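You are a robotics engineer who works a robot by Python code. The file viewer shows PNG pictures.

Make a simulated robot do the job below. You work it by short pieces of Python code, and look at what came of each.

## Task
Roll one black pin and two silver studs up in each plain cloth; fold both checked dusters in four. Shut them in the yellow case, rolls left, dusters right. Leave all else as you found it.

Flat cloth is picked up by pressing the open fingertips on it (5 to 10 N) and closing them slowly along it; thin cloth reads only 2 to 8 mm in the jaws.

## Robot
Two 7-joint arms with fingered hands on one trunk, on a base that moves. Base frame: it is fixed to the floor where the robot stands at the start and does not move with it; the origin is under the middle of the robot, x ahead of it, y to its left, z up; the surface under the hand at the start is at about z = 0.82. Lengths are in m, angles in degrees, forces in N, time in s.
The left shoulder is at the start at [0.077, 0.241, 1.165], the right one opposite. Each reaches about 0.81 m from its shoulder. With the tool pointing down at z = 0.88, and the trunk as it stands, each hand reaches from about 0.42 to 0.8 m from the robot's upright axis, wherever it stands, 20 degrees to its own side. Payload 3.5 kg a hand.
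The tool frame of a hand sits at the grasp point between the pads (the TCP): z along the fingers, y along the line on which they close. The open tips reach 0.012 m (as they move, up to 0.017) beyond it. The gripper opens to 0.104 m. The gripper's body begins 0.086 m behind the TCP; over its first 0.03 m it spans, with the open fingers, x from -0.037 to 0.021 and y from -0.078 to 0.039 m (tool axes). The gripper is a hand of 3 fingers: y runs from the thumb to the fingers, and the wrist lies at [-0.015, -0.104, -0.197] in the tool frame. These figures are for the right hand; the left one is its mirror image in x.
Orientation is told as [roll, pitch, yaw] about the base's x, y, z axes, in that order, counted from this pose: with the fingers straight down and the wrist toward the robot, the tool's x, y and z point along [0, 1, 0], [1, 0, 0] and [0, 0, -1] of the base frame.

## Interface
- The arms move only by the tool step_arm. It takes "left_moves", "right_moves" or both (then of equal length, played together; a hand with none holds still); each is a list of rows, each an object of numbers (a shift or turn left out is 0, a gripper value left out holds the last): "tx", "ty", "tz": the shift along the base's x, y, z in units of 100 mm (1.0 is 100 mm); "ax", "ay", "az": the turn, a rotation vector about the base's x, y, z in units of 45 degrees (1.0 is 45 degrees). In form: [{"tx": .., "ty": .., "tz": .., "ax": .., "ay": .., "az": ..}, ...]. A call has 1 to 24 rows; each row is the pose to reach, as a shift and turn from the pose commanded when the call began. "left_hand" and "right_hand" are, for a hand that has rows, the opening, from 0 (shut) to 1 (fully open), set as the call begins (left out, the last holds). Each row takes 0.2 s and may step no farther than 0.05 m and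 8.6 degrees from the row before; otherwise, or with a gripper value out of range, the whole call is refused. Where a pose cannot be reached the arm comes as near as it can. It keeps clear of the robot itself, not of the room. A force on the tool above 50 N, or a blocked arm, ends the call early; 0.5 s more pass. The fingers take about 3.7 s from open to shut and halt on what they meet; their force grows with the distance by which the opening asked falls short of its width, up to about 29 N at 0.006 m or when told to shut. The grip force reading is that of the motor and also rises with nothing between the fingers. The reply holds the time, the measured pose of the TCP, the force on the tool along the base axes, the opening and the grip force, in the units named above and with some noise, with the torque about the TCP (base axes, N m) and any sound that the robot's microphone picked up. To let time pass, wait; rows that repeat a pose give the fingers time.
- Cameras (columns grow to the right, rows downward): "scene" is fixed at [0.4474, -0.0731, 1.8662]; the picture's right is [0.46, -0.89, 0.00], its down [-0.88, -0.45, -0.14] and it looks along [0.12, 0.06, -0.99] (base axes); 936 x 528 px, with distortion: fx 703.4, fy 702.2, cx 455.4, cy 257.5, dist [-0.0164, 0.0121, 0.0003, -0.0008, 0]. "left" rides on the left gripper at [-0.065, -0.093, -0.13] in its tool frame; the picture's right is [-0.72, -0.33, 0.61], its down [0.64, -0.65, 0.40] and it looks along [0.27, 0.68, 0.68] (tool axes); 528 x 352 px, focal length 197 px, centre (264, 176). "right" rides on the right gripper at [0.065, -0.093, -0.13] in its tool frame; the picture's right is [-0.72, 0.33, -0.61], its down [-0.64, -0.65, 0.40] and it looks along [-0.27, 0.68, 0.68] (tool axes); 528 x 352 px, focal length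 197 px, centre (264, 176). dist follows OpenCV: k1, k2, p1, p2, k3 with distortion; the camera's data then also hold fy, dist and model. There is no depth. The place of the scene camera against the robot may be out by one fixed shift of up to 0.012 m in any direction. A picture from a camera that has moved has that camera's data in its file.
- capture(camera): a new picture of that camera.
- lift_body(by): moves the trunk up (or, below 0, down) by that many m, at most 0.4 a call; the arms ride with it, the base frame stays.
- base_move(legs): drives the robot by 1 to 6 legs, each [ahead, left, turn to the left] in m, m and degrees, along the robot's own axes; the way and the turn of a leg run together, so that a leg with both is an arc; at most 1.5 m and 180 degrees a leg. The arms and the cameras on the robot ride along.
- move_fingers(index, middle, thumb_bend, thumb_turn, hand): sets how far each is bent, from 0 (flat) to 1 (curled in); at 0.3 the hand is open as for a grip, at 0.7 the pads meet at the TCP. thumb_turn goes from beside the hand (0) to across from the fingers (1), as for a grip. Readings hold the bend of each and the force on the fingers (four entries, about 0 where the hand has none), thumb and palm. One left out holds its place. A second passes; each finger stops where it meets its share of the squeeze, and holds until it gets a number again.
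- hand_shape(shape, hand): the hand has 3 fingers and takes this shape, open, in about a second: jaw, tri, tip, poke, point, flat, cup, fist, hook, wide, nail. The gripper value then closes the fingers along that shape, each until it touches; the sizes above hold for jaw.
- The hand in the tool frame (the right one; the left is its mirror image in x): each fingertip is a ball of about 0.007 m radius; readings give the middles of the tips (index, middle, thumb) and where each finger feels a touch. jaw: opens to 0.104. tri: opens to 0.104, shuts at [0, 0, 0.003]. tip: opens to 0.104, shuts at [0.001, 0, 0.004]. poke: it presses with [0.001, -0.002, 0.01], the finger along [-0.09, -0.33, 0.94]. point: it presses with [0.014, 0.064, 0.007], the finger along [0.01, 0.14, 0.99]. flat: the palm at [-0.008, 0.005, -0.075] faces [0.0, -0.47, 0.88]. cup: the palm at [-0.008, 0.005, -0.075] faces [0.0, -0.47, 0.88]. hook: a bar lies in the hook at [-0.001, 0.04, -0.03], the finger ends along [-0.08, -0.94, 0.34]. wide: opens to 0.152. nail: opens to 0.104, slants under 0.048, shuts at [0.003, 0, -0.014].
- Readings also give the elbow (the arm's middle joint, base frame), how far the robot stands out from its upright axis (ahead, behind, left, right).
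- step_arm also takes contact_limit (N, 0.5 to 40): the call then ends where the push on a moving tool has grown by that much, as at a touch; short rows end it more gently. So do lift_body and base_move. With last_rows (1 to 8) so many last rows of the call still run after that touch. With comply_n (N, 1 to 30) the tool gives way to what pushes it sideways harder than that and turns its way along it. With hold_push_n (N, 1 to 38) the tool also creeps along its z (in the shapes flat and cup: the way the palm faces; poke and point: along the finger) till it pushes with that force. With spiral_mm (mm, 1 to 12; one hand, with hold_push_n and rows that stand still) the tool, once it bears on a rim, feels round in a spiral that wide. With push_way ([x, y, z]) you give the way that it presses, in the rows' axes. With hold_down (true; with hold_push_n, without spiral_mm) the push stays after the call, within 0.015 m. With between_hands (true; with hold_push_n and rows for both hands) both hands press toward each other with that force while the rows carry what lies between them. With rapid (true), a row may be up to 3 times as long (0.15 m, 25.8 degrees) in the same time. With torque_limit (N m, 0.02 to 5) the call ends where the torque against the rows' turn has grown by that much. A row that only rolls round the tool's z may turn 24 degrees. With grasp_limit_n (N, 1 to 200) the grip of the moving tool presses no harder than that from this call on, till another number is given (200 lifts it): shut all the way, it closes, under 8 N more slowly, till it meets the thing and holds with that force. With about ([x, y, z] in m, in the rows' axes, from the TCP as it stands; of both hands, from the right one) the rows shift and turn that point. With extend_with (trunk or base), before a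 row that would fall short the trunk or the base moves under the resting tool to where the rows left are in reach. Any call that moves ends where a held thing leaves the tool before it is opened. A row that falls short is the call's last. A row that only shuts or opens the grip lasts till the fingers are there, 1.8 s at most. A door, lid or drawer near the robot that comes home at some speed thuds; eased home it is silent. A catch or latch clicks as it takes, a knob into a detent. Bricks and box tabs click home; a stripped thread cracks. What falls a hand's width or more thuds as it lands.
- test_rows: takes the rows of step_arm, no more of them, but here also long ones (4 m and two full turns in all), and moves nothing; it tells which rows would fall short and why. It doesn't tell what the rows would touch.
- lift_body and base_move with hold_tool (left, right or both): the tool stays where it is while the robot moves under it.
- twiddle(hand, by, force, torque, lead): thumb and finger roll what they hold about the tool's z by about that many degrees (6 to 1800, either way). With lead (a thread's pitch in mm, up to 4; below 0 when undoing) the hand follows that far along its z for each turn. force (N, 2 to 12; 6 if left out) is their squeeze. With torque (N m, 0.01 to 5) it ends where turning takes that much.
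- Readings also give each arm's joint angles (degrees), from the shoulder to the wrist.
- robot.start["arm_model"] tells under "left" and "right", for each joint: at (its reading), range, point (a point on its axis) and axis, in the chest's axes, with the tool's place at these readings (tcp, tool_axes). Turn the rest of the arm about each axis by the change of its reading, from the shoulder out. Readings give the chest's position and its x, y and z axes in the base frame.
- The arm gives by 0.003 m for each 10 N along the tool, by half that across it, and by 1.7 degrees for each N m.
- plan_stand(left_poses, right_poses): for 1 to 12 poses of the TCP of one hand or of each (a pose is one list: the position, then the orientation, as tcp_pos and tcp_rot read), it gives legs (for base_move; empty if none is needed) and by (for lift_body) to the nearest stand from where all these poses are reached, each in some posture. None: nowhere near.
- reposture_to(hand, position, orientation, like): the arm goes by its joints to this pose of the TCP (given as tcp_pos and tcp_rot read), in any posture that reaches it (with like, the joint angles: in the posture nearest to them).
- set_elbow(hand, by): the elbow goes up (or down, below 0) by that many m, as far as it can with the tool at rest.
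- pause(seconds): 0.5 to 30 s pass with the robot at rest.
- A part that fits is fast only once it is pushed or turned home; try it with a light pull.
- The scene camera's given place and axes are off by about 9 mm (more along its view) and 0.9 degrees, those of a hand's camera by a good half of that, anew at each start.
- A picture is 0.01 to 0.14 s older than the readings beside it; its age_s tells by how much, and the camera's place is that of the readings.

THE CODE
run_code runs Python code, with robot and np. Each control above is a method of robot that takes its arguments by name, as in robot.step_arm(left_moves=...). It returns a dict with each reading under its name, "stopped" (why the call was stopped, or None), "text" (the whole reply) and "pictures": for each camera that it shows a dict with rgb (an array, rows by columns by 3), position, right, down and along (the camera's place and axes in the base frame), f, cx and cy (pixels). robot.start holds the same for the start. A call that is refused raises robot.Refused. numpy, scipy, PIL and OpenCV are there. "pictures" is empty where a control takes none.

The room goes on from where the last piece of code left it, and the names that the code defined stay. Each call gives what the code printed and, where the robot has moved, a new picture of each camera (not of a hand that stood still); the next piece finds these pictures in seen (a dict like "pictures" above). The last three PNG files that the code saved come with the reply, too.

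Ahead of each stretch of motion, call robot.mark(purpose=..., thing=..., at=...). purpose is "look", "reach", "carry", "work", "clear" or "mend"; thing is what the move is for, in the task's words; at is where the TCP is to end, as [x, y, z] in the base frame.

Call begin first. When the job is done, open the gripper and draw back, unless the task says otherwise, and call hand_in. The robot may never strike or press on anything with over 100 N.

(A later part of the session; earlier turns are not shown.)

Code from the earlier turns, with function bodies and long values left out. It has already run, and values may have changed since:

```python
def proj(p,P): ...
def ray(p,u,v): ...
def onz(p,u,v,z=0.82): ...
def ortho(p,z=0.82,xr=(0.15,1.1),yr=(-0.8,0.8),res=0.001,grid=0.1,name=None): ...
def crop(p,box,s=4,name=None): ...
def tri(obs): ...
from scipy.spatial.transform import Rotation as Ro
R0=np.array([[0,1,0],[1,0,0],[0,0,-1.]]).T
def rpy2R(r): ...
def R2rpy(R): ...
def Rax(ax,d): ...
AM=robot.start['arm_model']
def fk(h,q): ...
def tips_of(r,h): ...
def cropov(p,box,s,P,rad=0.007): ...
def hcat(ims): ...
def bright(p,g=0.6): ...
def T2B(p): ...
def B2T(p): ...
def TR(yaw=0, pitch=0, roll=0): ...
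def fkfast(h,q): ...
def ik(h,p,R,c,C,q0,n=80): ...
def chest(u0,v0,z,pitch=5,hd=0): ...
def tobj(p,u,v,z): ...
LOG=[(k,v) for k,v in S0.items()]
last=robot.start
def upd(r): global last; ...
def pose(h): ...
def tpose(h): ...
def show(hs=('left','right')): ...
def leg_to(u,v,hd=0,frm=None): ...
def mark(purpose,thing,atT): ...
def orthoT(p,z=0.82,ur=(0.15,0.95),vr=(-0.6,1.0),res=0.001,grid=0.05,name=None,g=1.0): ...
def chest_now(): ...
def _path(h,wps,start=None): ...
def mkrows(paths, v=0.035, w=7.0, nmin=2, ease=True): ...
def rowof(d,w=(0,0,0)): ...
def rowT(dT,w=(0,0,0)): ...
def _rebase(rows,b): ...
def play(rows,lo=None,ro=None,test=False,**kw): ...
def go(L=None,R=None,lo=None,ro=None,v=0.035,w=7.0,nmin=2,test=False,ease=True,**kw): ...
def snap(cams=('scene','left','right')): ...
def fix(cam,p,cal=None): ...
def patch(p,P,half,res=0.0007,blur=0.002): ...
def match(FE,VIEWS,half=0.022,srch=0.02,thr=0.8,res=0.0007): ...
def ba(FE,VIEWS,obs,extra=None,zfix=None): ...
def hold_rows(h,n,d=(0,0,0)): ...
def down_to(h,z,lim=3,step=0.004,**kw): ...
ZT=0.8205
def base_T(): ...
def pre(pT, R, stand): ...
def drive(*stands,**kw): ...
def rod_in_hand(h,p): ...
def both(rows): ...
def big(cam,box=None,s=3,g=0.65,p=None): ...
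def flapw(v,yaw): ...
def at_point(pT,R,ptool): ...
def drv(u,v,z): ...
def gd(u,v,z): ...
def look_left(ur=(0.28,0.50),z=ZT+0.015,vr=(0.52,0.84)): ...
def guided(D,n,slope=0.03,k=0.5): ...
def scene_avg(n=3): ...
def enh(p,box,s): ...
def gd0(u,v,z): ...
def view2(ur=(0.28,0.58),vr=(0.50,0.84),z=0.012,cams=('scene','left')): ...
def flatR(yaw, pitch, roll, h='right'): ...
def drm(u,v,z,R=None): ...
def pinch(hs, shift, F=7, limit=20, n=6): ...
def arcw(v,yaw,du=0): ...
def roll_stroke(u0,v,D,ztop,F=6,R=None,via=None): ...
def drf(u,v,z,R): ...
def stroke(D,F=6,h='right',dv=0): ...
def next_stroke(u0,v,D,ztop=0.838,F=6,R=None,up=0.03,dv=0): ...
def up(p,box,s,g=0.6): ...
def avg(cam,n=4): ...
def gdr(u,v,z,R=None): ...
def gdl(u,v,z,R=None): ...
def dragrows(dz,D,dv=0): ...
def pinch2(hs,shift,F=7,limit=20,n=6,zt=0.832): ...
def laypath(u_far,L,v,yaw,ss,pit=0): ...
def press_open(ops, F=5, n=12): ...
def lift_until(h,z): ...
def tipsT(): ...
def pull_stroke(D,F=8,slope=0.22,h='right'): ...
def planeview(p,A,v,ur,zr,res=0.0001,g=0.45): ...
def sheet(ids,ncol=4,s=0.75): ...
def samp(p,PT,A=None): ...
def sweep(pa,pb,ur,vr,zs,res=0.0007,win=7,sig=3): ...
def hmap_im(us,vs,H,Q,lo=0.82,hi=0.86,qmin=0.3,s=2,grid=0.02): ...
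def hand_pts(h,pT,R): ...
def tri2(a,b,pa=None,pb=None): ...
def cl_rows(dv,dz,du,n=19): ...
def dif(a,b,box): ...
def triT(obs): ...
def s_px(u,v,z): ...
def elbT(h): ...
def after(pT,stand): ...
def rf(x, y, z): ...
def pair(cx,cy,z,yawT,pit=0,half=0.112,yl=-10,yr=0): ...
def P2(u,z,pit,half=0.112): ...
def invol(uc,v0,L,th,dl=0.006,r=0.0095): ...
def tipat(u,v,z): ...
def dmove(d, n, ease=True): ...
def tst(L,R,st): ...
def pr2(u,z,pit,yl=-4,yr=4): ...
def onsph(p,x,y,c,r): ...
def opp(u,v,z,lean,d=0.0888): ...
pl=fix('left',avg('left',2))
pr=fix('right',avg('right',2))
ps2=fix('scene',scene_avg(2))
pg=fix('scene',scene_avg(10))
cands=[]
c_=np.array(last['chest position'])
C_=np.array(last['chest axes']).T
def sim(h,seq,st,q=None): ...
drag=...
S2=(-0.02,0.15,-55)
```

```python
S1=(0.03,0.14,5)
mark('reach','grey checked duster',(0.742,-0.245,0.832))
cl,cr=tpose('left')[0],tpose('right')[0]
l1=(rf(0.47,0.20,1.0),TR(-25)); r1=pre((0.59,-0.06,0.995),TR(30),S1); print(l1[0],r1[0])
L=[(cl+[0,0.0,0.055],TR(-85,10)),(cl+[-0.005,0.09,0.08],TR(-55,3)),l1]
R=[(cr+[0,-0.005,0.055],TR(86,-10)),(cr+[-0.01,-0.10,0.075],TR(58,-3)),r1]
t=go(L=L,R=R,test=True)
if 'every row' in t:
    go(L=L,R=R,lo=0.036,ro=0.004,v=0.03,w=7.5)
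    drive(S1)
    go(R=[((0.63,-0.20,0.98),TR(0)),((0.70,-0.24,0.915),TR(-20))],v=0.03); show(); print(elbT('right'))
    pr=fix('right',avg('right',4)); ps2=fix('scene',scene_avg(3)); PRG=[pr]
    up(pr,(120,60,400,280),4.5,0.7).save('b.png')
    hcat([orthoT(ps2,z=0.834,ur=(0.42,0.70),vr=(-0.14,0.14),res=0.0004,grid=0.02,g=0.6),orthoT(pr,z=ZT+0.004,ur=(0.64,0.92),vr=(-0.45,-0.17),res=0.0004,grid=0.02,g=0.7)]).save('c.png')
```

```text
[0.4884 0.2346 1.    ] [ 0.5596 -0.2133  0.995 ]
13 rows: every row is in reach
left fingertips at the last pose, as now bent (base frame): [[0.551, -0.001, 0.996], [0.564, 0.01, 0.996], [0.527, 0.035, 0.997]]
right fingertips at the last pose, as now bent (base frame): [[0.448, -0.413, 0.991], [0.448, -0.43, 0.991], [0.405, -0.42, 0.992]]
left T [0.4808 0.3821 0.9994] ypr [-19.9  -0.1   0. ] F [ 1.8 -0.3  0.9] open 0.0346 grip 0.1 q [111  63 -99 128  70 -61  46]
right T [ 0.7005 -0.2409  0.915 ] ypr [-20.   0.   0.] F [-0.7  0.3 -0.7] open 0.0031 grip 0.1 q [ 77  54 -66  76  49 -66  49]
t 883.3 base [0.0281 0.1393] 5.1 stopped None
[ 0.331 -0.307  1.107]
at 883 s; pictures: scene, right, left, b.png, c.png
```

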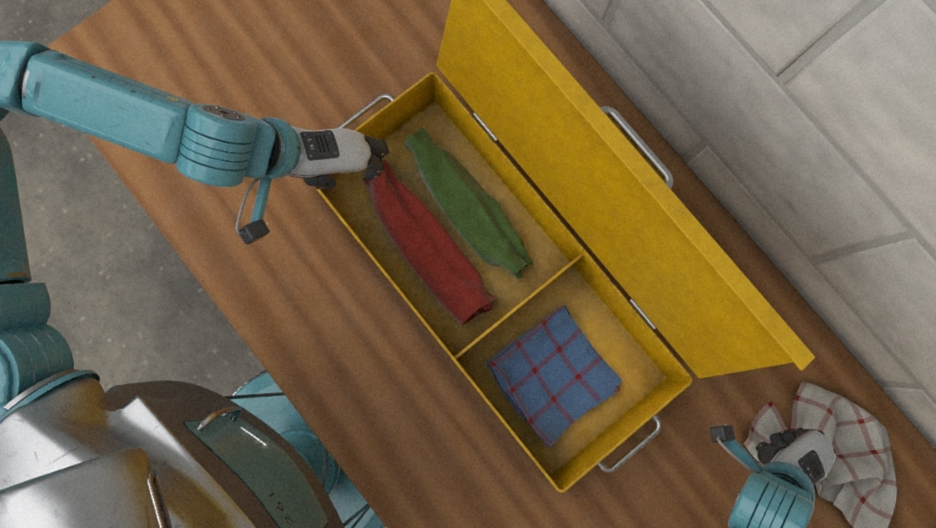

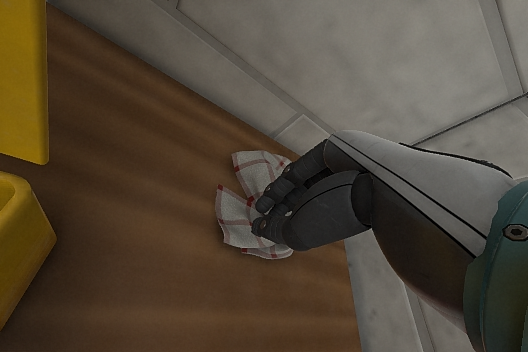

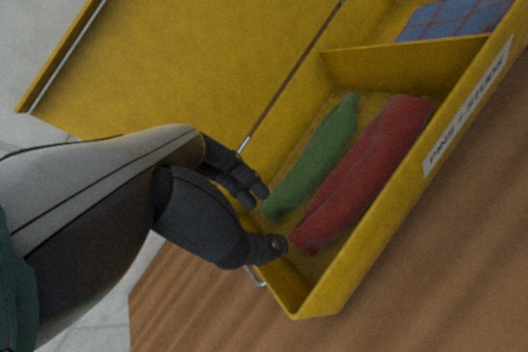

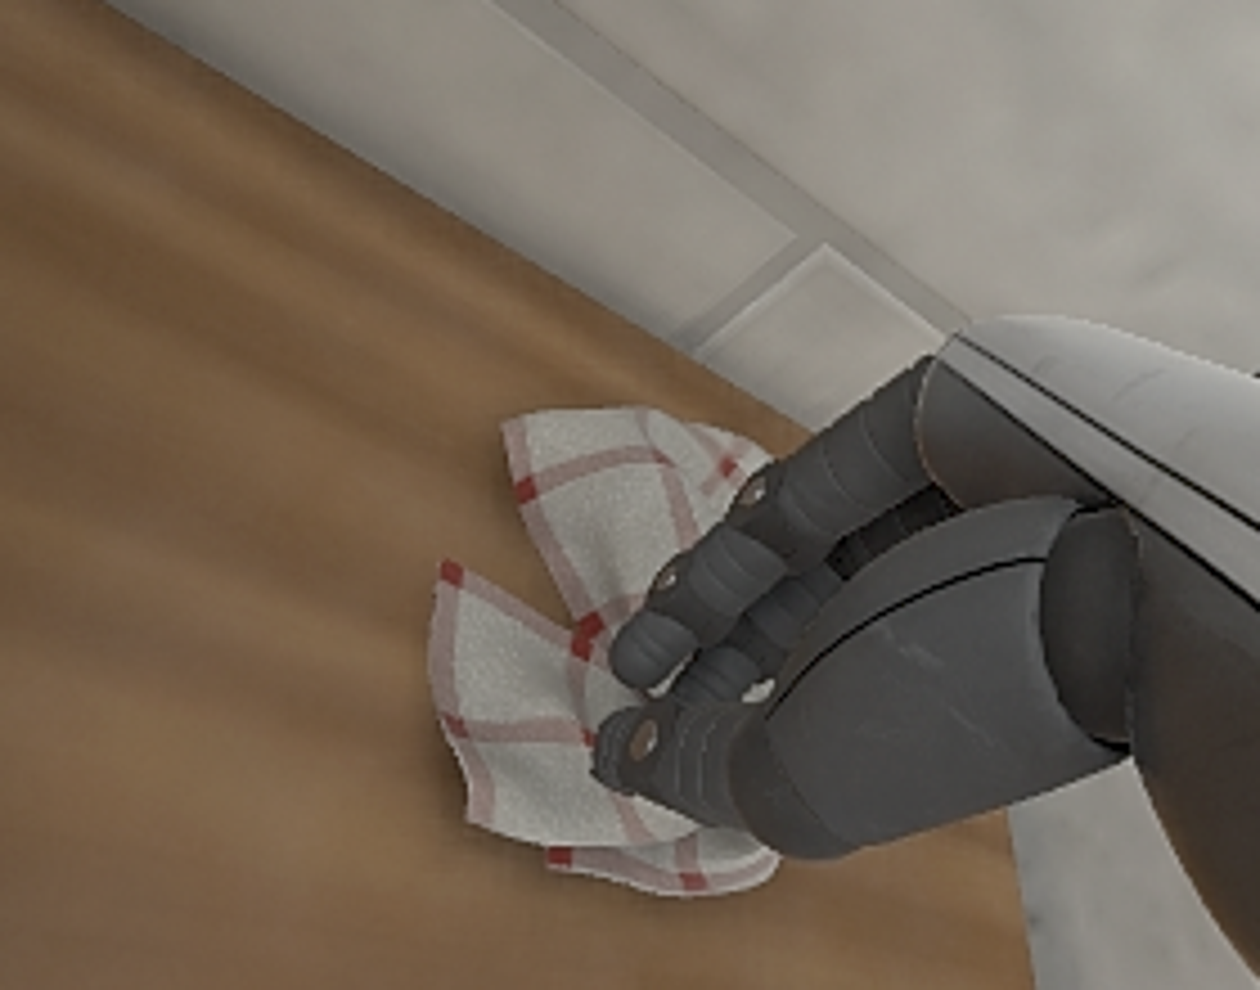

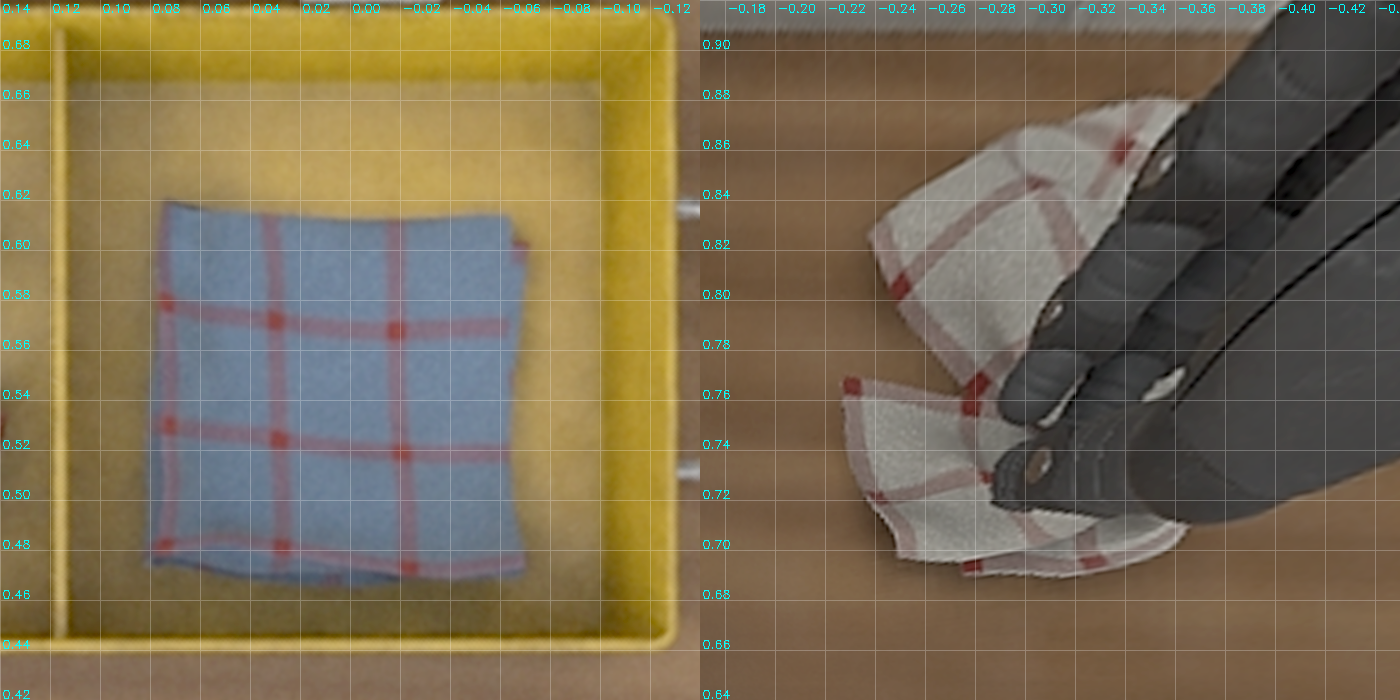

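```python
c_=np.array(last['chest position']); C_=np.array(last['chest axes']).T
z0=0.833
dp=[((0.728,-0.218,z0),TR(-12)),((0.68,-0.199,z0),TR(12)),((0.60,-0.197,z0),TR(40)),((0.47,-0.203,z0),TR(58)),((0.345,-0.207,z0),TR(60))]
a0=[((0.738,-0.249,0.865),TR(-27)),((0.746,-0.251,0.84),TR(-28))]
sim('right',a0+dp,base_T())
go(R=a0+dp,test=True)
for s in a0+dp[:3]: print({k:v.round(3).tolist() for k,v in hand_pts('right',*s).items()})
```

```text
right [ 0.738 -0.249  0.865] err 0.0 margin 55 elbow [ 0.363 -0.261  1.088]
   right [ 0.746 -0.251  0.84 ] err 0.0 margin 47 elbow [ 0.371 -0.244  1.078]
   right [ 0.728 -0.218  0.833] err 0.0 margin 59 elbow [ 0.352 -0.268  1.071]
   right [ 0.68  -0.199  0.833] err 0.0 margin 69 elbow [ 0.315 -0.309  1.074]
   right [ 0.6   -0.197  0.833] err 0.0 margin 59 elbow [ 0.266 -0.348  1.088]
   right [ 0.47  -0.203  0.833] err 0.0 margin 37 elbow [ 0.188 -0.388  1.144]
   right [ 0.345 -0.207  0.833] err 0.0 margin 17 elbow [ 0.122 -0.391  1.222]
22 rows: every row is in reach
right fingertips at the last pose, as now bent (base frame): [[0.236, -0.318, 0.829], [0.246, -0.331, 0.829], [0.224, -0.334, 0.83]]
{'cam': [0.685, -0.149, 0.995], 'b1': [0.782, -0.248, 0.965], 'b2': [0.678, -0.195, 0.965], 'wrist': [0.639, -0.215, 1.062], 'tcp': [0.738, -0.249, 0.865]}
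{'cam': [0.694, -0.15, 0.97], 'b1': [0.79, -0.251, 0.94], 'b2': [0.687, -0.196, 0.94], 'wrist': [0.647, -0.215, 1.037], 'tcp': [0.746, -0.251, 0.84]}
{'cam': [0.651, -0.135, 0.963], 'b1': [0.771, -0.206, 0.933], 'b2': [0.656, -0.181, 0.933], 'wrist': [0.623, -0.211, 1.03], 'tcp': [0.728, -0.218, 0.833]}
{'cam': [0.576, -0.155, 0.963], 'b1': [0.714, -0.17, 0.933], 'b2': [0.599, -0.195, 0.933], 'wrist': [0.581, -0.235, 1.03], 'tcp': [0.68, -0.199, 0.833]}
{'cam': [0.487, -0.207, 0.963], 'b1': [0.616, -0.156, 0.933], 'b2': [0.527, -0.231, 0.933], 'wrist': [0.53, -0.275, 1.03], 'tcp': [0.6, -0.197, 0.833]}
at 883 s; pictures: scene
```

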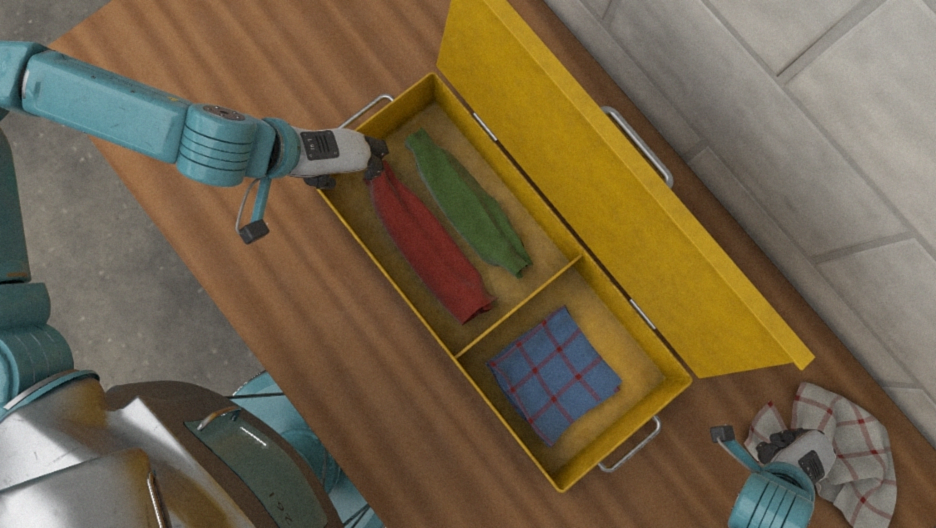

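```python
a0=[((0.738,-0.249,0.865),TR(-18)),((0.746,-0.251,0.84),TR(-18))]
dp=[((0.728,-0.220,z0),TR(-3)),((0.68,-0.200,z0),TR(18)),((0.60,-0.198,z0),TR(42))]
go(R=a0,v=0.025)
play({'right':[rowT((0,0,-0.004)),rowT((0,0,-0.0065)),rowT((0,0,-0.007)),rowT((0,0,-0.007))]},hold_push_n=4); show(['right'])
z0=tpose('right')[0][2]
mark('work','grey checked duster',(0.345,-0.207,0.833))
dp=[((p[0],p[1],z0),R) for p,R in dp]
go(R=dp,v=0.012,w=5,hold_push_n=4); show(['right']); print(elbT('right'))
ps2=fix('scene',scene_avg(3)); pr=fix('right',avg('right',2))
orthoT(ps2,z=ZT+0.01,ur=(0.50,0.92),vr=(-0.53,-0.10),res=0.0004,grid=0.02,g=0.8).save('c.png')
```

```text
right T [ 0.746  -0.2508  0.8327] ypr [-17.8  -0.1   0.2] F [-1.7 -0.3  6.4] open 0.0033 grip 0.1 q [ 73  41 -66  48  51 -50  36]
t 886.1 base [0.0281 0.1393] 5.1 stopped None
right T [ 0.6009 -0.1971  0.832 ] ypr [41.6 -0.4 -0.1] F [ 0.9 -0.   3.9] open 0.0016 grip 0.5 q [ 56  66 -59  84  92 -46 -30]
t 890.0 base [0.0282 0.1394] 5.1 stopped None
[ 0.266 -0.346  1.083]
at 890 s; pictures: scene, right, c.png
```

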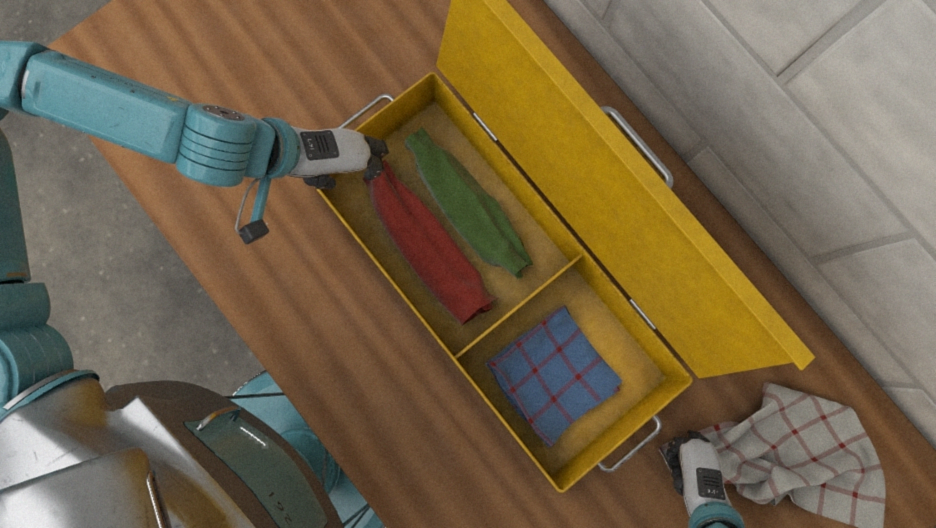

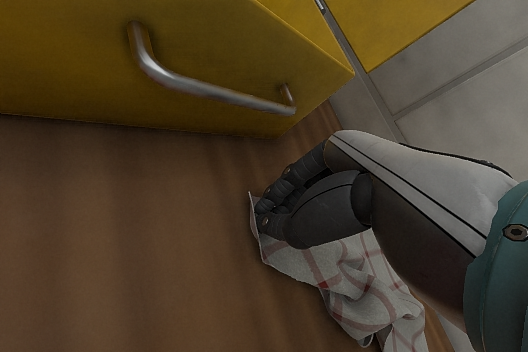

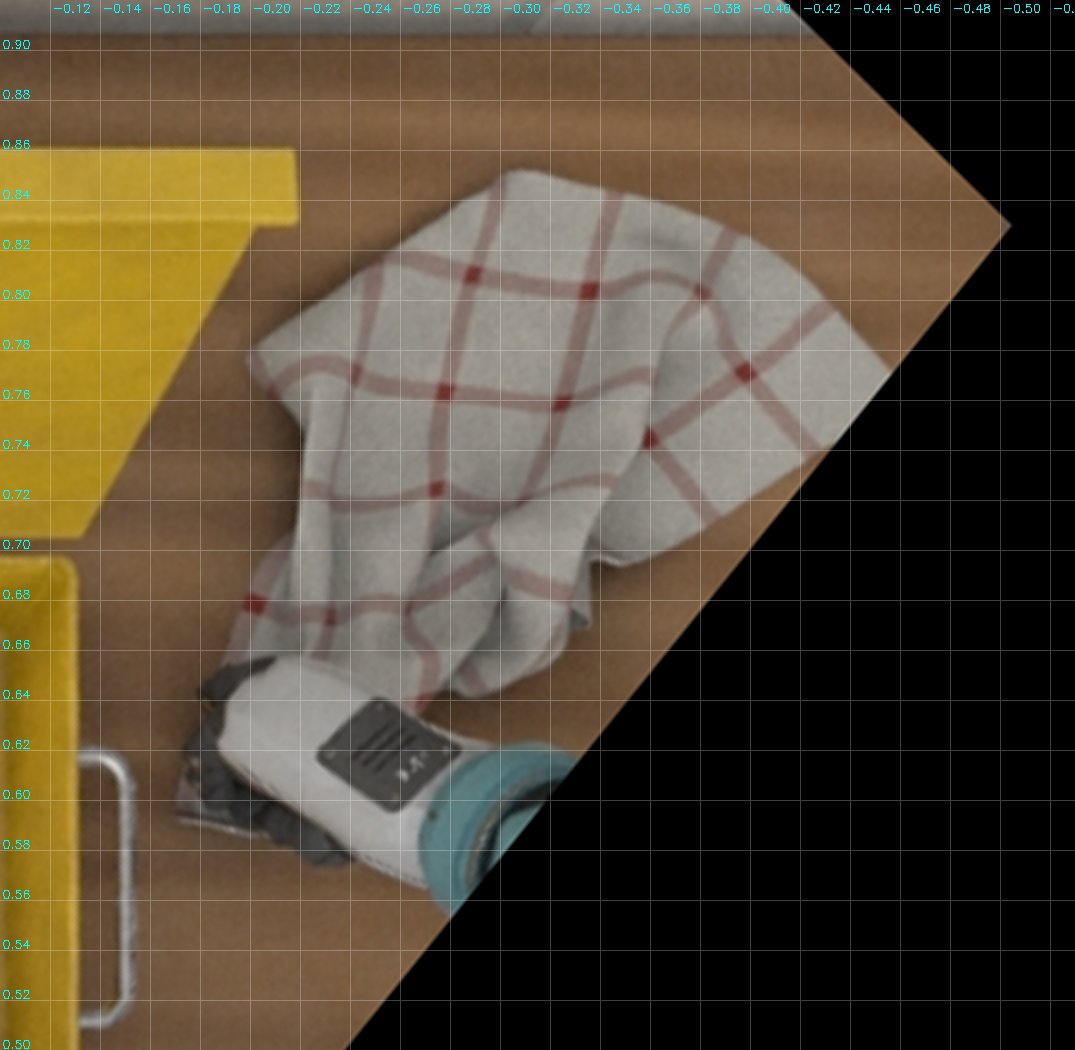

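```python
z0=tpose('right')[0][2]
go(R=[((0.48,-0.203,z0),TR(54)),((0.355,-0.21,z0),TR(56))],v=0.013,w=5,hold_push_n=4); show(['right']); print(elbT('right'))
ps2=fix('scene',scene_avg(3)); pr=fix('right',avg('right',3))
hcat([orthoT(p,z=ZT+0.01,ur=(0.26,0.72),vr=(-0.50,-0.10),res=0.0005,grid=0.02,g=0.8) for p in (ps2,pr)]).save('c.png')
```

```text
right T [ 0.3557 -0.211   0.832 ] ypr [56.1  0.3 -0.4] F [1.3 0.  4.5] open 0.0017 grip 0.6 q [ 38 106 -74 126 122 -18 -65]
t 894.8 base [0.0281 0.1393] 5.1 stopped None
[ 0.129 -0.391  1.226]
at 895 s; pictures: scene, right, c.png
```

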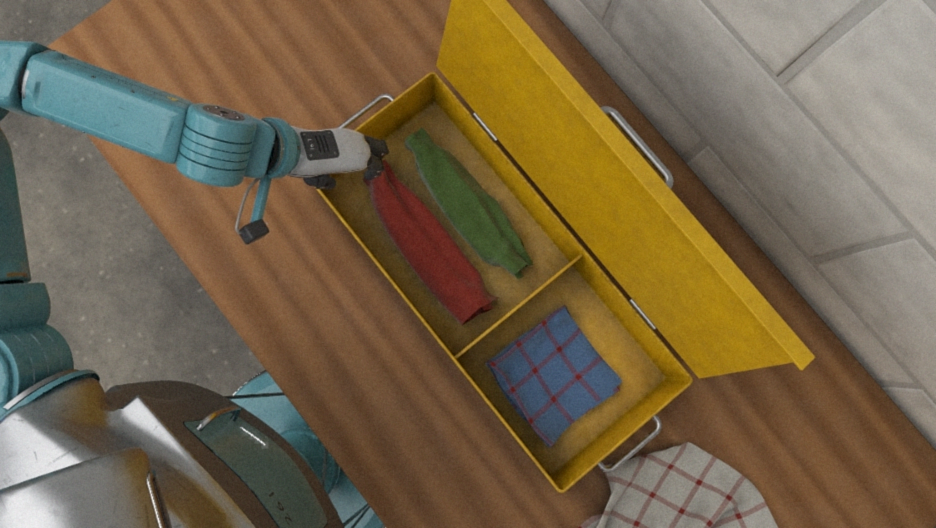

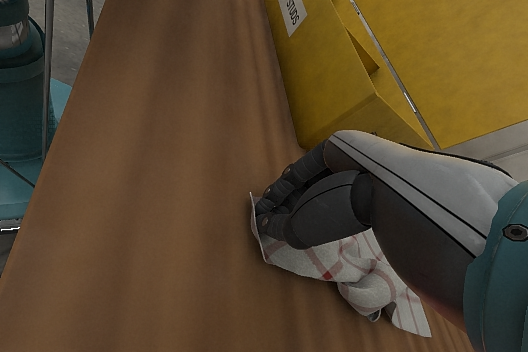

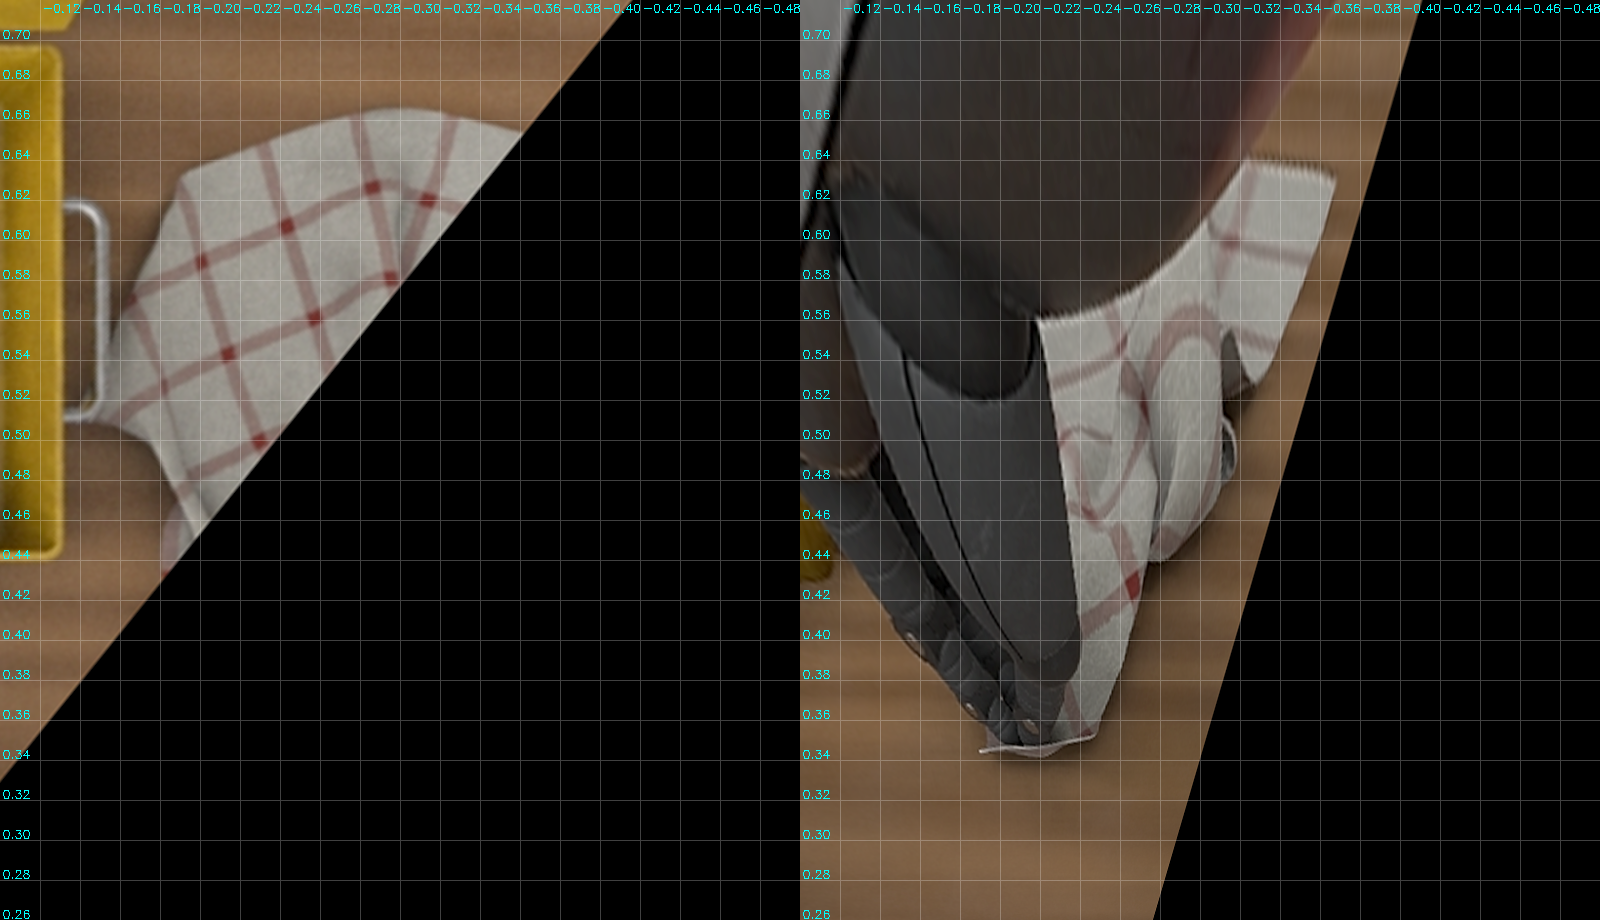

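```python
S2=(-0.02,0.15,-55)
mark('reach','grey checked duster',(0.626,-0.215,0.84))
cr=tpose('right')[0]
go(R=[(cr+[0.003,0,0.025],TR(52)),((0.365,-0.21,0.905),TR(0))],ro=0.034,v=0.03,w=7.5); show(['right'])
pr1=fix('right',avg('right',3))
print(after(tpose('left')[0],S2))
drive(S2,hold_tool='right'); show(); print(elbT('left'),elbT('right'))
ps2=fix('scene',scene_avg(3)); pr=fix('right',avg('right',3)); pl=fix('left',avg('left',3))
hcat([orthoT(p,z=ZT+0.006,ur=(0.30,0.72),vr=(-0.42,-0.10),res=0.0005,grid=0.02,g=0.8) for p in (ps2,pr,pl)]).save('c.png')
```

```text
right T [ 0.3639 -0.2113  0.8978] ypr [19.2  0.3  0.6] F [-0.4  0.2 -0.8] open 0.0321 grip 0.1 q [  0 134 -49 144 134  22 -32]
t 896.9 base [0.0282 0.1394] 5.1 stopped None
[ 0.4162 -0.1214  0.9994]
left T [0.5201 0.1992 0.9993] ypr [-41.3  -0.1   0. ] F [-0.1 -1.2  1.9] open 0.0346 grip 0.0 q [112  63 -99 128  70 -61  46]
right T [ 0.3647 -0.211   0.8972] ypr [19.2  0.4  0.7] F [-0.1  0.3 -0.8] open 0.0321 grip 0.1 q [-32 147   3 128 158  14 -38]
t 900.4 base [0.0094 0.1395] -16.3 stopped None
[0.377 0.55  1.2  ] [ 0.153 -0.324  1.34 ]
at 900 s; pictures: scene, right, left, c.png
```

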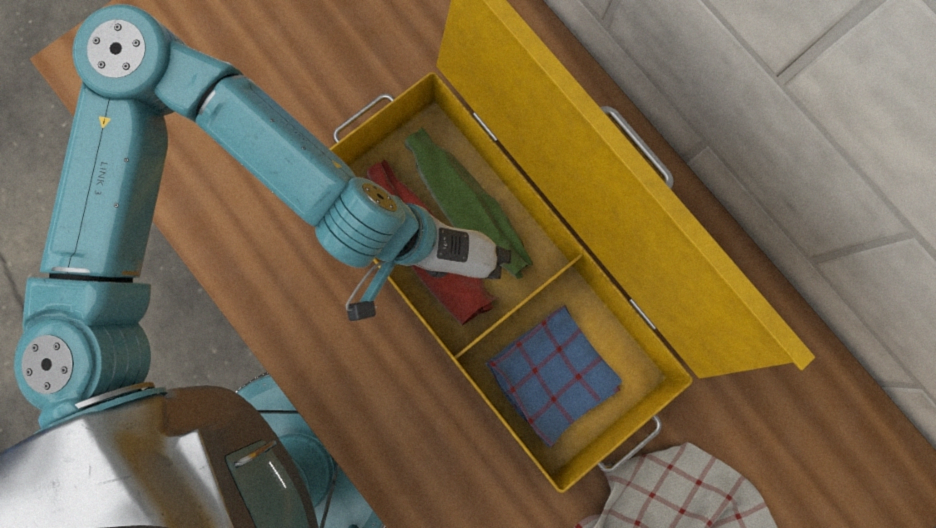

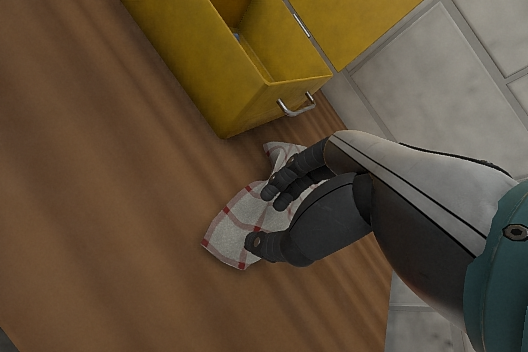

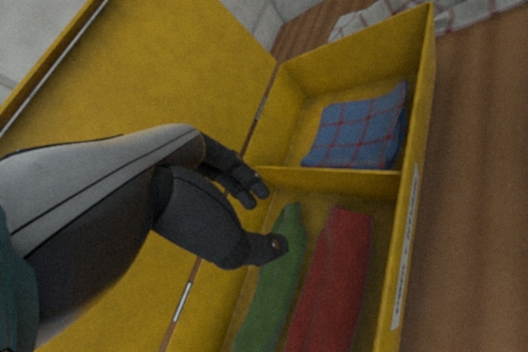

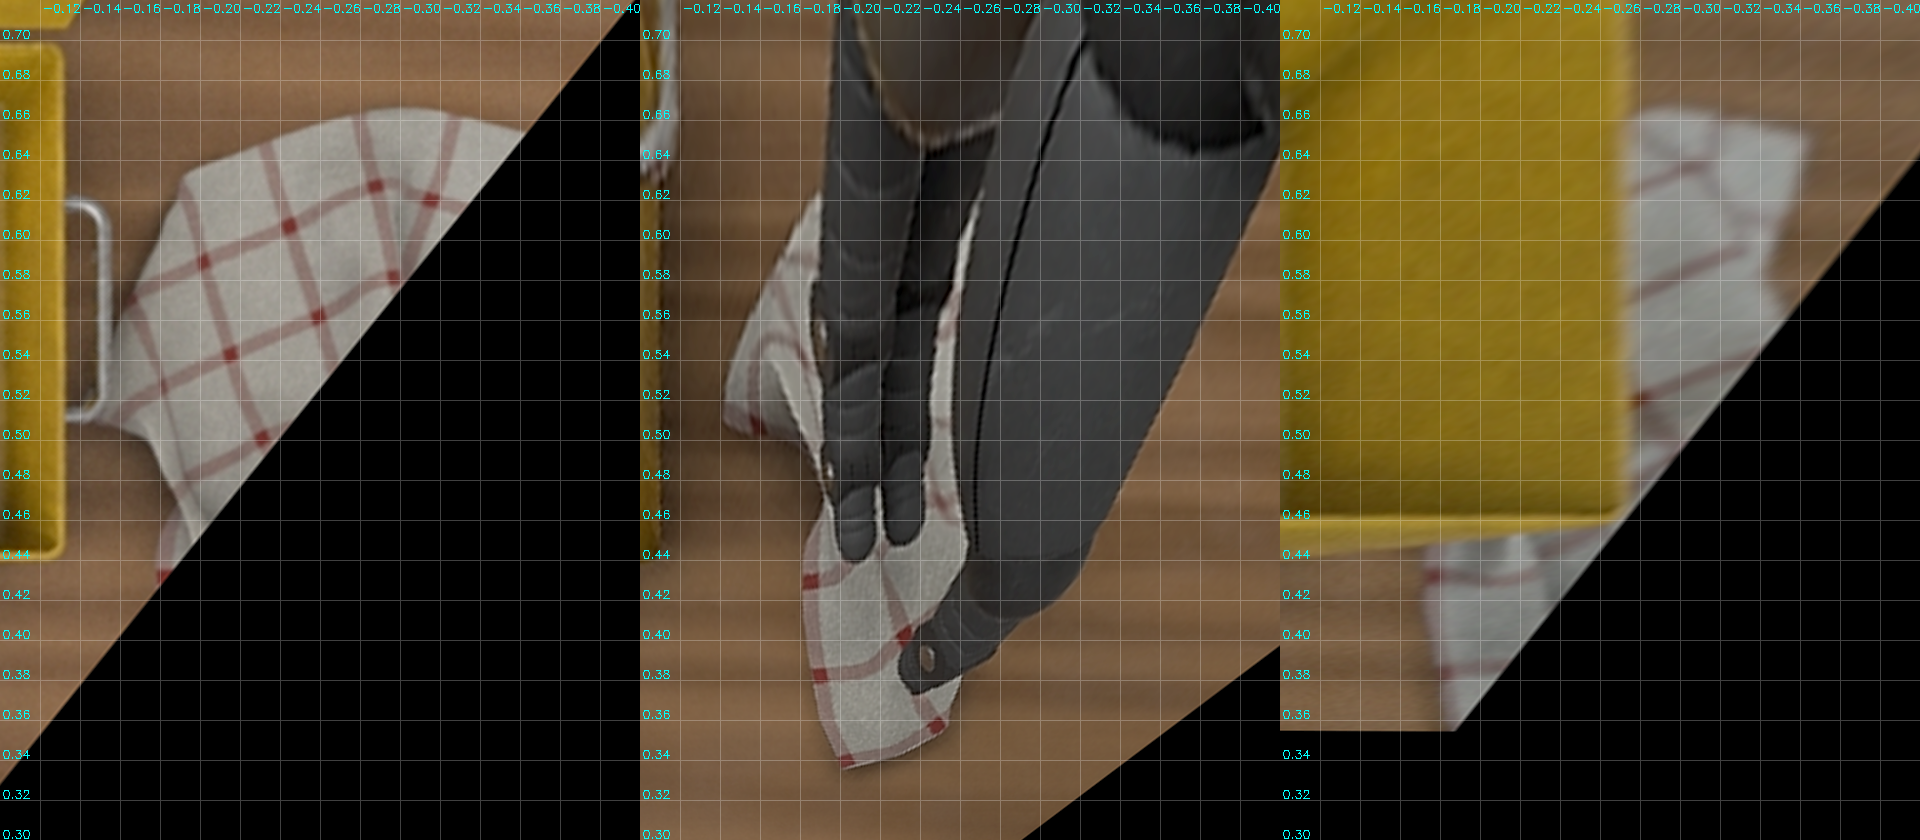

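```python
print(last['text'][:700])
print(AM['right']['_r'])
c_=np.array(last['chest position']); C_=np.array(last['chest axes']).T
p,R=pose('right'); q=np.array(last['right_joint angles'],float)
m=AM['right']; pc=C_.T@(p-c_); Rc=C_.T@R
def selfmotion(h,q,pc,Rc,sgn,n=60):
    prev=None; out=[]
    for it in range(n):
        for k in range(6):
            x,Rx,P,A=fkfast(h,q); e=np.r_[pc-x,0.3*Ro.from_matrix(Rc@Rx.T).as_rotvec()]
            J=np.r_[np.cross(A,x-P).T,0.3*A.T]; q=q+np.degrees(np.linalg.pinv(J)@e)
        nv=np.linalg.svd(J)[2][-1]
        if prev is None: nv=nv*np.sign(nv[1])*sgn
        elif nv@prev<0: nv=-nv
        prev=nv; out.append((q.copy(),B2T(P[3]@C_.T+c_))); q=q+nv*5
    return out
for q_,e_ in selfmotion('right',q,pc,Rc,-1,70)[::4]:
    print(q_.round(),e_.round(3),round(min((q_-m['_r'][:,0]).min(),(m['_r'][:,1]-q_).min())))
```

```text
clock: 900.4
left_tcp_pos: [0.5563, -0.0267, 0.9993]
left_tcp_rot: [0.0, -0.1, -65.0]
left_contact_force: [-0.6, -1.1, 1.9]
left_wrist_torque: [0.28, -0.03, 0.01]
left_opening: 0.0346
left_grip_force: 0.0
left_shape: jaw
left_bend: [0.56, 0.56, 0.57, 1.0]
left_finger forces: [0.0, 0.0, 0.1, 0.0, 0.0, 0.1]
left_fingertips: [[-0.0057, 0.0252, 0.0039], [0.0113, 0.0251, 0.0038], [0.0005, -0.0261, 0.0038]]
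left_joint angles: [111.7, 63.4, -98.7, 127.9, 70.2, -60.9, 46.2]
left_elbow: [0.566, 0.352, 1.2]
right_tcp_pos: [0.2491, -0.3398, 0.8972]
right_tcp_rot: [0.7, 0.4, -4.5]
right_contact_force: [0.0, 0.3, -0.8]
right_wrist_torque: [-0.02, -0.06, -0.02]
right_opening: 0.0321
right_grip_force: 0.1

[[ -66.  170.]
 [ -23.  147.]
 [-147.  147.]
 [   2.  144.]
 [-164.  164.]
 [-115.  115.]
 [-172.  172.]]
[-33. 147.   3. 129. 158.  14. -38.] [ 0.153 -0.324  1.34 ] 0
[-33. 144.   5. 129. 170.  13. -53.] [ 0.144 -0.335  1.332] -6
[-33. 141.   7. 129. 184.  13. -67.] [ 0.136 -0.345  1.324] -20
[-34. 138.  10. 129. 197.  13. -82.] [ 0.128 -0.355  1.315] -33
[-35. 134.  12. 129. 209.  15. -97.] [ 0.119 -0.365  1.304] -45
[ -37.  130.   16.  129.  221.   18. -111.] [ 0.107 -0.378  1.288] -57
[ -40.  124.   23.  129.  231.   23. -125.] [ 0.092 -0.392  1.265] -67
[ -47.  117.   33.  129.  238.   29. -135.] [ 0.076 -0.404  1.234] -74
[ -57.  112.   46.  129.  241.   35. -142.] [ 0.063 -0.411  1.204] -77
[ -69.  109.   60.  129.  242.   40. -147.] [ 0.055 -0.414  1.18 ] -78
[ -82.  107.   75.  129.  242.   44. -150.] [ 0.048 -0.415  1.16 ] -78
[ -95.  107.   89.  129.  243.   48. -152.] [ 0.044 -0.415  1.142] -79
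[-108.  107.  104.  129.  243.   51. -155.] [ 0.039 -0.413  1.123] -79
[-120.  109.  118.  129.  242.   55. -157.] [ 0.036 -0.409  1.103] -78
[-133.  112.  133.  129.  242.   60. -160.] [ 0.032 -0.403  1.079] -78
[-144.  117.  147.  129.  241.   66. -164.] [ 0.03  -0.391  1.047] -78
[-152.  125.  159.  129.  238.   75. -170.] [ 0.031 -0.369  1.006] -86
[-157.  136.  169.  129.  235.   85. -176.] [ 0.038 -0.335  0.963] -91
at 900 s; pictures: none, as the robot has not moved
```

```python
print(last['text'][-700:])
def fkT(h,q):
    x,Rx,P,A=fkfast(h,q); return B2T(C_@x+c_),C_@Rx,B2T(P@C_.T+c_)
q0=np.array(last['right_joint angles'],float)
for tgt in [((0.39,-0.23,0.95),TR(0)),((0.39,-0.23,0.95),TR(25)),((0.42,-0.25,0.98),TR(45))]:
    q1,err,mg,P=ik('right',T2B(tgt[0]),tgt[1],c_,C_,[55,55,-70,110,60,-70,20]); print(tgt[0],q1.round(),err,mg,B2T(P[3]).round(3))
    for f in np.linspace(0,1,7):
        pT,Rr,PP=fkT('right',q0+(q1-q0)*f); hp=hand_pts('right',pT,Rr)
        print('  ',round(f,2),'tcp',pT.round(3),'zdir',B2T(Rr[:,2]).round(2),'cam',hp['cam'].round(2),'elb',PP[3].round(2))
```

```text
ht_contact_force: [0.0, 0.3, -0.8]
right_wrist_torque: [-0.02, -0.06, -0.02]
right_opening: 0.0321
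right_grip_force: 0.1
right_shape: jaw
right_bend: [0.57, 0.57, 0.58, 1.0]
right_finger forces: [0.0, 0.1, 0.0, 0.0, 0.1, 0.0]
right_fingertips: [[0.007, 0.0239, 0.0038], [-0.0116, 0.0243, 0.0038], [0.0004, -0.0251, 0.0031]]
right_joint angles: [-32.5, 147.0, 3.4, 128.5, 157.5, 13.9, -37.9]
right_elbow: [0.01, -0.358, 1.34]
trunk travel left (down, up): [-0.266, 0.488]
robot x, y, heading: [0.0647, 0.124, -40.0]
stands out: [0.54, 0.24, 0.56, 0.48]
chest position: [0.1098, 0.0853, 1.1721]
chest axes: [[0.7552, -0.6365, -0.1565], [0.6445, 0.7646, 0.0], [0.1197, -0.1009, 0.9877]]
cut short: leg 1
(0.39, -0.23, 0.95) [ 66.  67. -57. 130.  57. -72.  44.] 1.9143886592725416e-05 14.350505422978074 [ 0.061 -0.407  1.106]
   0.0 tcp [ 0.365 -0.211  0.898] zdir [-0.01  0.01 -1.  ] cam [ 0.26 -0.18  1.03] elb [ 0.15 -0.32  1.34]
   0.17 tcp [ 0.337 -0.253  0.939] zdir [-0.01  0.11 -0.99] cam [ 0.23 -0.23  1.07] elb [ 0.06 -0.36  1.34]
   0.33 tcp [ 0.304 -0.271  0.951] zdir [-0.04  0.2  -0.98] cam [ 0.21 -0.25  1.09] elb [-0.01 -0.38  1.31]
   0.5 tcp [ 0.285 -0.271  0.941] zdir [-0.08  0.26 -0.96] cam [ 0.19 -0.26  1.09] elb [-0.05 -0.4   1.25]
   0.67 tcp [ 0.294 -0.26   0.926] zdir [-0.11  0.24 -0.96] cam [ 0.21 -0.24  1.08] elb [-0.05 -0.41  1.18]
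   0.83 tcp [ 0.331 -0.246  0.923] zdir [-0.1   0.15 -0.98] cam [ 0.25 -0.21  1.07] elb [-0.01 -0.41  1.13]
   1.0 tcp [ 0.39 -0.23  0.95] zdir [-0.  0. -1.] cam [ 0.3  -0.16  1.08] elb [ 0.06 -0.41  1.11]
(0.39, -0.23, 0.95) [ 66.  69. -56. 122.  77. -61.   8.] 7.88239137407125e-06 22.479439688958735 [ 0.052 -0.409  1.112]
   0.0 tcp [ 0.365 -0.211  0.898] zdir [-0.01  0.01 -1.  ] cam [ 0.26 -0.18  1.03] elb [ 0.15 -0.32  1.34]
   0.17 tcp [ 0.35  -0.266  0.944] zdir [ 0.04  0.06 -1.  ] cam [ 0.24 -0.24  1.07] elb [ 0.06 -0.36  1.34]
   0.33 tcp [ 0.326 -0.294  0.963] zdir [ 0.06  0.13 -0.99] cam [ 0.21 -0.27  1.09] elb [-0.01 -0.38  1.31]
   0.5 tcp [ 0.312 -0.296  0.959] zdir [ 0.06  0.19 -0.98] cam [ 0.2  -0.28  1.09] elb [-0.05 -0.4   1.25]
   0.67 tcp [ 0.318 -0.28   0.945] zdir [ 0.03  0.21 -0.98] cam [ 0.21 -0.27  1.08] elb [-0.05 -0.41  1.19]
   0.83 tcp [ 0.346 -0.255  0.938] zdir [-0.01  0.16 -0.99] cam [ 0.24 -0.25  1.07] elb [-0.01 -0.41  1.14]
   1.0 tcp [ 0.39 -0.23  0.95] zdir [-0.  0. -1.] cam [ 0.28 -0.21  1.08] elb [ 0.05 -0.41  1.11]
(0.42, -0.25, 0.98) [ 73.  62. -55. 103.  96. -71. -25.] 5.498355084287438e-06 40.58303555917266 [ 0.093 -0.402  1.113]
   0.0 tcp [ 0.365 -0.211  0.898] zdir [-0.01  0.01 -1.  ] cam [ 0.26 -0.18  1.03] elb [ 0.15 -0.32  1.34]
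   0.17 tcp [ 0.364 -0.287  0.955] zdir [ 0.08  0.02 -1.  ] cam [ 0.25 -0.25  1.08] elb [ 0.06 -0.36  1.34]
   0.33 tcp [ 0.346 -0.33   0.981] zdir [ 0.13  0.08 -0.99] cam [ 0.22 -0.3   1.1 ] elb [-0.02 -0.38  1.3 ]
   0.5 tcp [ 0.336 -0.34   0.979] zdir [ 0.15  0.15 -0.98] cam [ 0.21 -0.32  1.1 ] elb [-0.05 -0.4   1.24]
   0.67 tcp [ 0.348 -0.321  0.966] zdir [ 0.12  0.2  -0.97] cam [ 0.22 -0.32  1.08] elb [-0.04 -0.41  1.17]
   0.83 tcp [ 0.38  -0.286  0.962] zdir [ 0.05  0.17 -0.98] cam [ 0.26 -0.31  1.08] elb [ 0.01 -0.41  1.12]
   1.0 tcp [ 0.42 -0.25  0.98] zdir [-0.  0. -1.] cam [ 0.31 -0.27  1.11] elb [ 0.09 -0.4   1.11]
at 900 s; pictures: none, as the robot has not moved
```

```python
def R2rpy(R): return Ro.from_matrix(R@R0.T).as_euler('xyz',degrees=True)
chk=np.abs(rpy2R(R2rpy(TR(-10)))-TR(-10)).max(); print(chk)
tgt=((0.385,-0.22,0.945),TR(-10))
q1,err,mg,P=ik('right',T2B(tgt[0]),tgt[1],c_,C_,[66,67,-57,130,57,-72,44]); print(q1.round(),err,mg)
for f in np.linspace(0,1,7):
    pT,Rr,PP=fkT('right',q0+(q1-q0)*f); print('  ',pT.round(3),PP[3].round(2))
if chk<1e-6 and mg>8:
    mark('mend','right arm posture',tgt[0])
    upd(robot.reposture_to(hand='right',position=[float(x) for x in T2B(tgt[0])],orientation=[float(x) for x in R2rpy(tgt[1])],like=[float(x) for x in q1]))
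    show(); print(elbT('right'))
```

```text
1.1102230246251565e-16
[ 67.  64. -60. 133.  49. -80.  59.] 2.745707774972538e-05 10.609250876054006
   [ 0.365 -0.211  0.898] [ 0.15 -0.32  1.34]
   [ 0.328 -0.249  0.936] [ 0.06 -0.36  1.34]
   [ 0.288 -0.262  0.943] [-0.01 -0.38  1.3 ]
   [ 0.266 -0.258  0.928] [-0.05 -0.4   1.24]
   [ 0.276 -0.246  0.911] [-0.05 -0.41  1.17]
   [ 0.319 -0.234  0.91 ] [ 0.   -0.41  1.12]
   [ 0.385 -0.22   0.945] [ 0.08 -0.4   1.1 ]
left T [0.5195 0.1995 0.9993] ypr [-41.3  -0.1   0. ] F [ 0.4 -1.8  1.5] open 0.0346 grip 0.0 q [111  63 -98 128  70 -61  46]
right T [ 0.3851 -0.2203  0.9454] ypr [-9.9  0.1  0. ] F [-0.6  0.2 -0.6] open 0.0322 grip 0.1 q [ 65  64 -58 133  49 -80  58]
t 904.0 base [0.0093 0.1396] -16.3 stopped None
[ 0.075 -0.402  1.097]
at 904 s; pictures: scene, right
```

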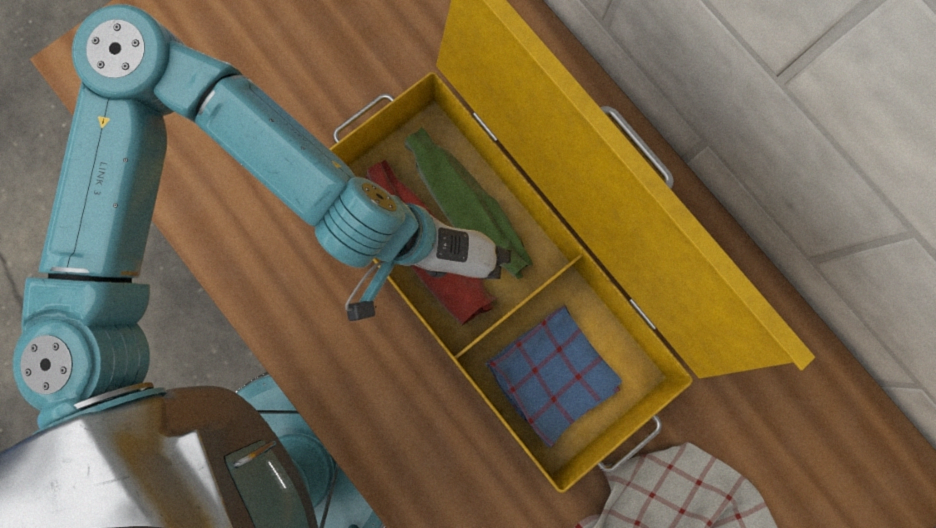

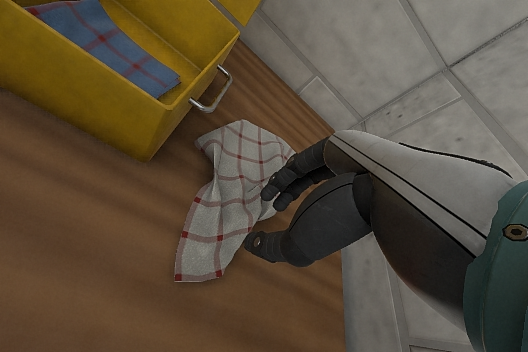

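```python
mark('reach','grey checked duster',(0.626,-0.215,0.84))
l1=pre((0.51,-0.05,1.0),TR(-72),S2); print(l1[0])
t=go(L=[l1],test=True)
sim('right',[((0.385,-0.22,0.945),TR(-10)),((0.372,-0.195,0.832),TR(-10))],S2)
sim('left',[((0.51,-0.05,1.0),TR(-72)),((0.626,-0.215,0.832),TR(-72))],S2)
if 'every row' in t:
    go(L=[l1],lo=0.033,v=0.03)
    drive(S2,hold_tool='right'); show(); print(elbT('left'),elbT('right'),last['text'][-60:])
    ps2=fix('scene',scene_avg(3)); pr=fix('right',avg('right',4)); pl=fix('left',avg('left',4))
    hcat([orthoT(p,z=ZT+0.005,ur=(0.30,0.72),vr=(-0.42,-0.10),res=0.0005,grid=0.02,g=0.8) for p in (ps2,pr,pl)]).save('c.png')
```

```text
[0.5479 0.3149 1.    ]
5 rows: every row is in reach
left fingertips at the last pose, as now bent (base frame): [[0.637, 0.043, 0.996], [0.651, 0.053, 0.996], [0.614, 0.089, 0.997]]
   right [ 0.385 -0.22   0.945] err 0.0 margin 24 elbow [ 0.012 -0.28   1.09 ]
   right [ 0.372 -0.195  0.832] err 0.0 margin 25 elbow [-0.004 -0.263  1.031]
   left [ 0.51 -0.05  1.  ] err 0.0 margin 19 elbow [0.504 0.333 1.177]
   left [ 0.626 -0.215  0.832] err 0.0 margin 55 elbow [0.507 0.138 1.106]
left T [ 0.5121 -0.0478  1.0007] ypr [-71.8   0.    0.3] F [-0.6 -1.2  0.7] open 0.033 grip 0.1 q [110  82 -96 125  76 -61  31]
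right T [ 0.3858 -0.2196  0.946 ] ypr [-9.6  0.2  0. ] F [-0.3  0.5 -0.8] open 0.0322 grip 0.1 q [ 81   1 -70  80  51 -72  28]
t 911.6 base [-0.0207  0.1507] -55.2 stopped None
[0.505 0.334 1.179] [ 0.014 -0.277  1.083] .1565], [0.9806, 0.1958, 0.0002], [0.0304, -0.1535, 0.9877]]
at 912 s; pictures: scene, left, c.png
```

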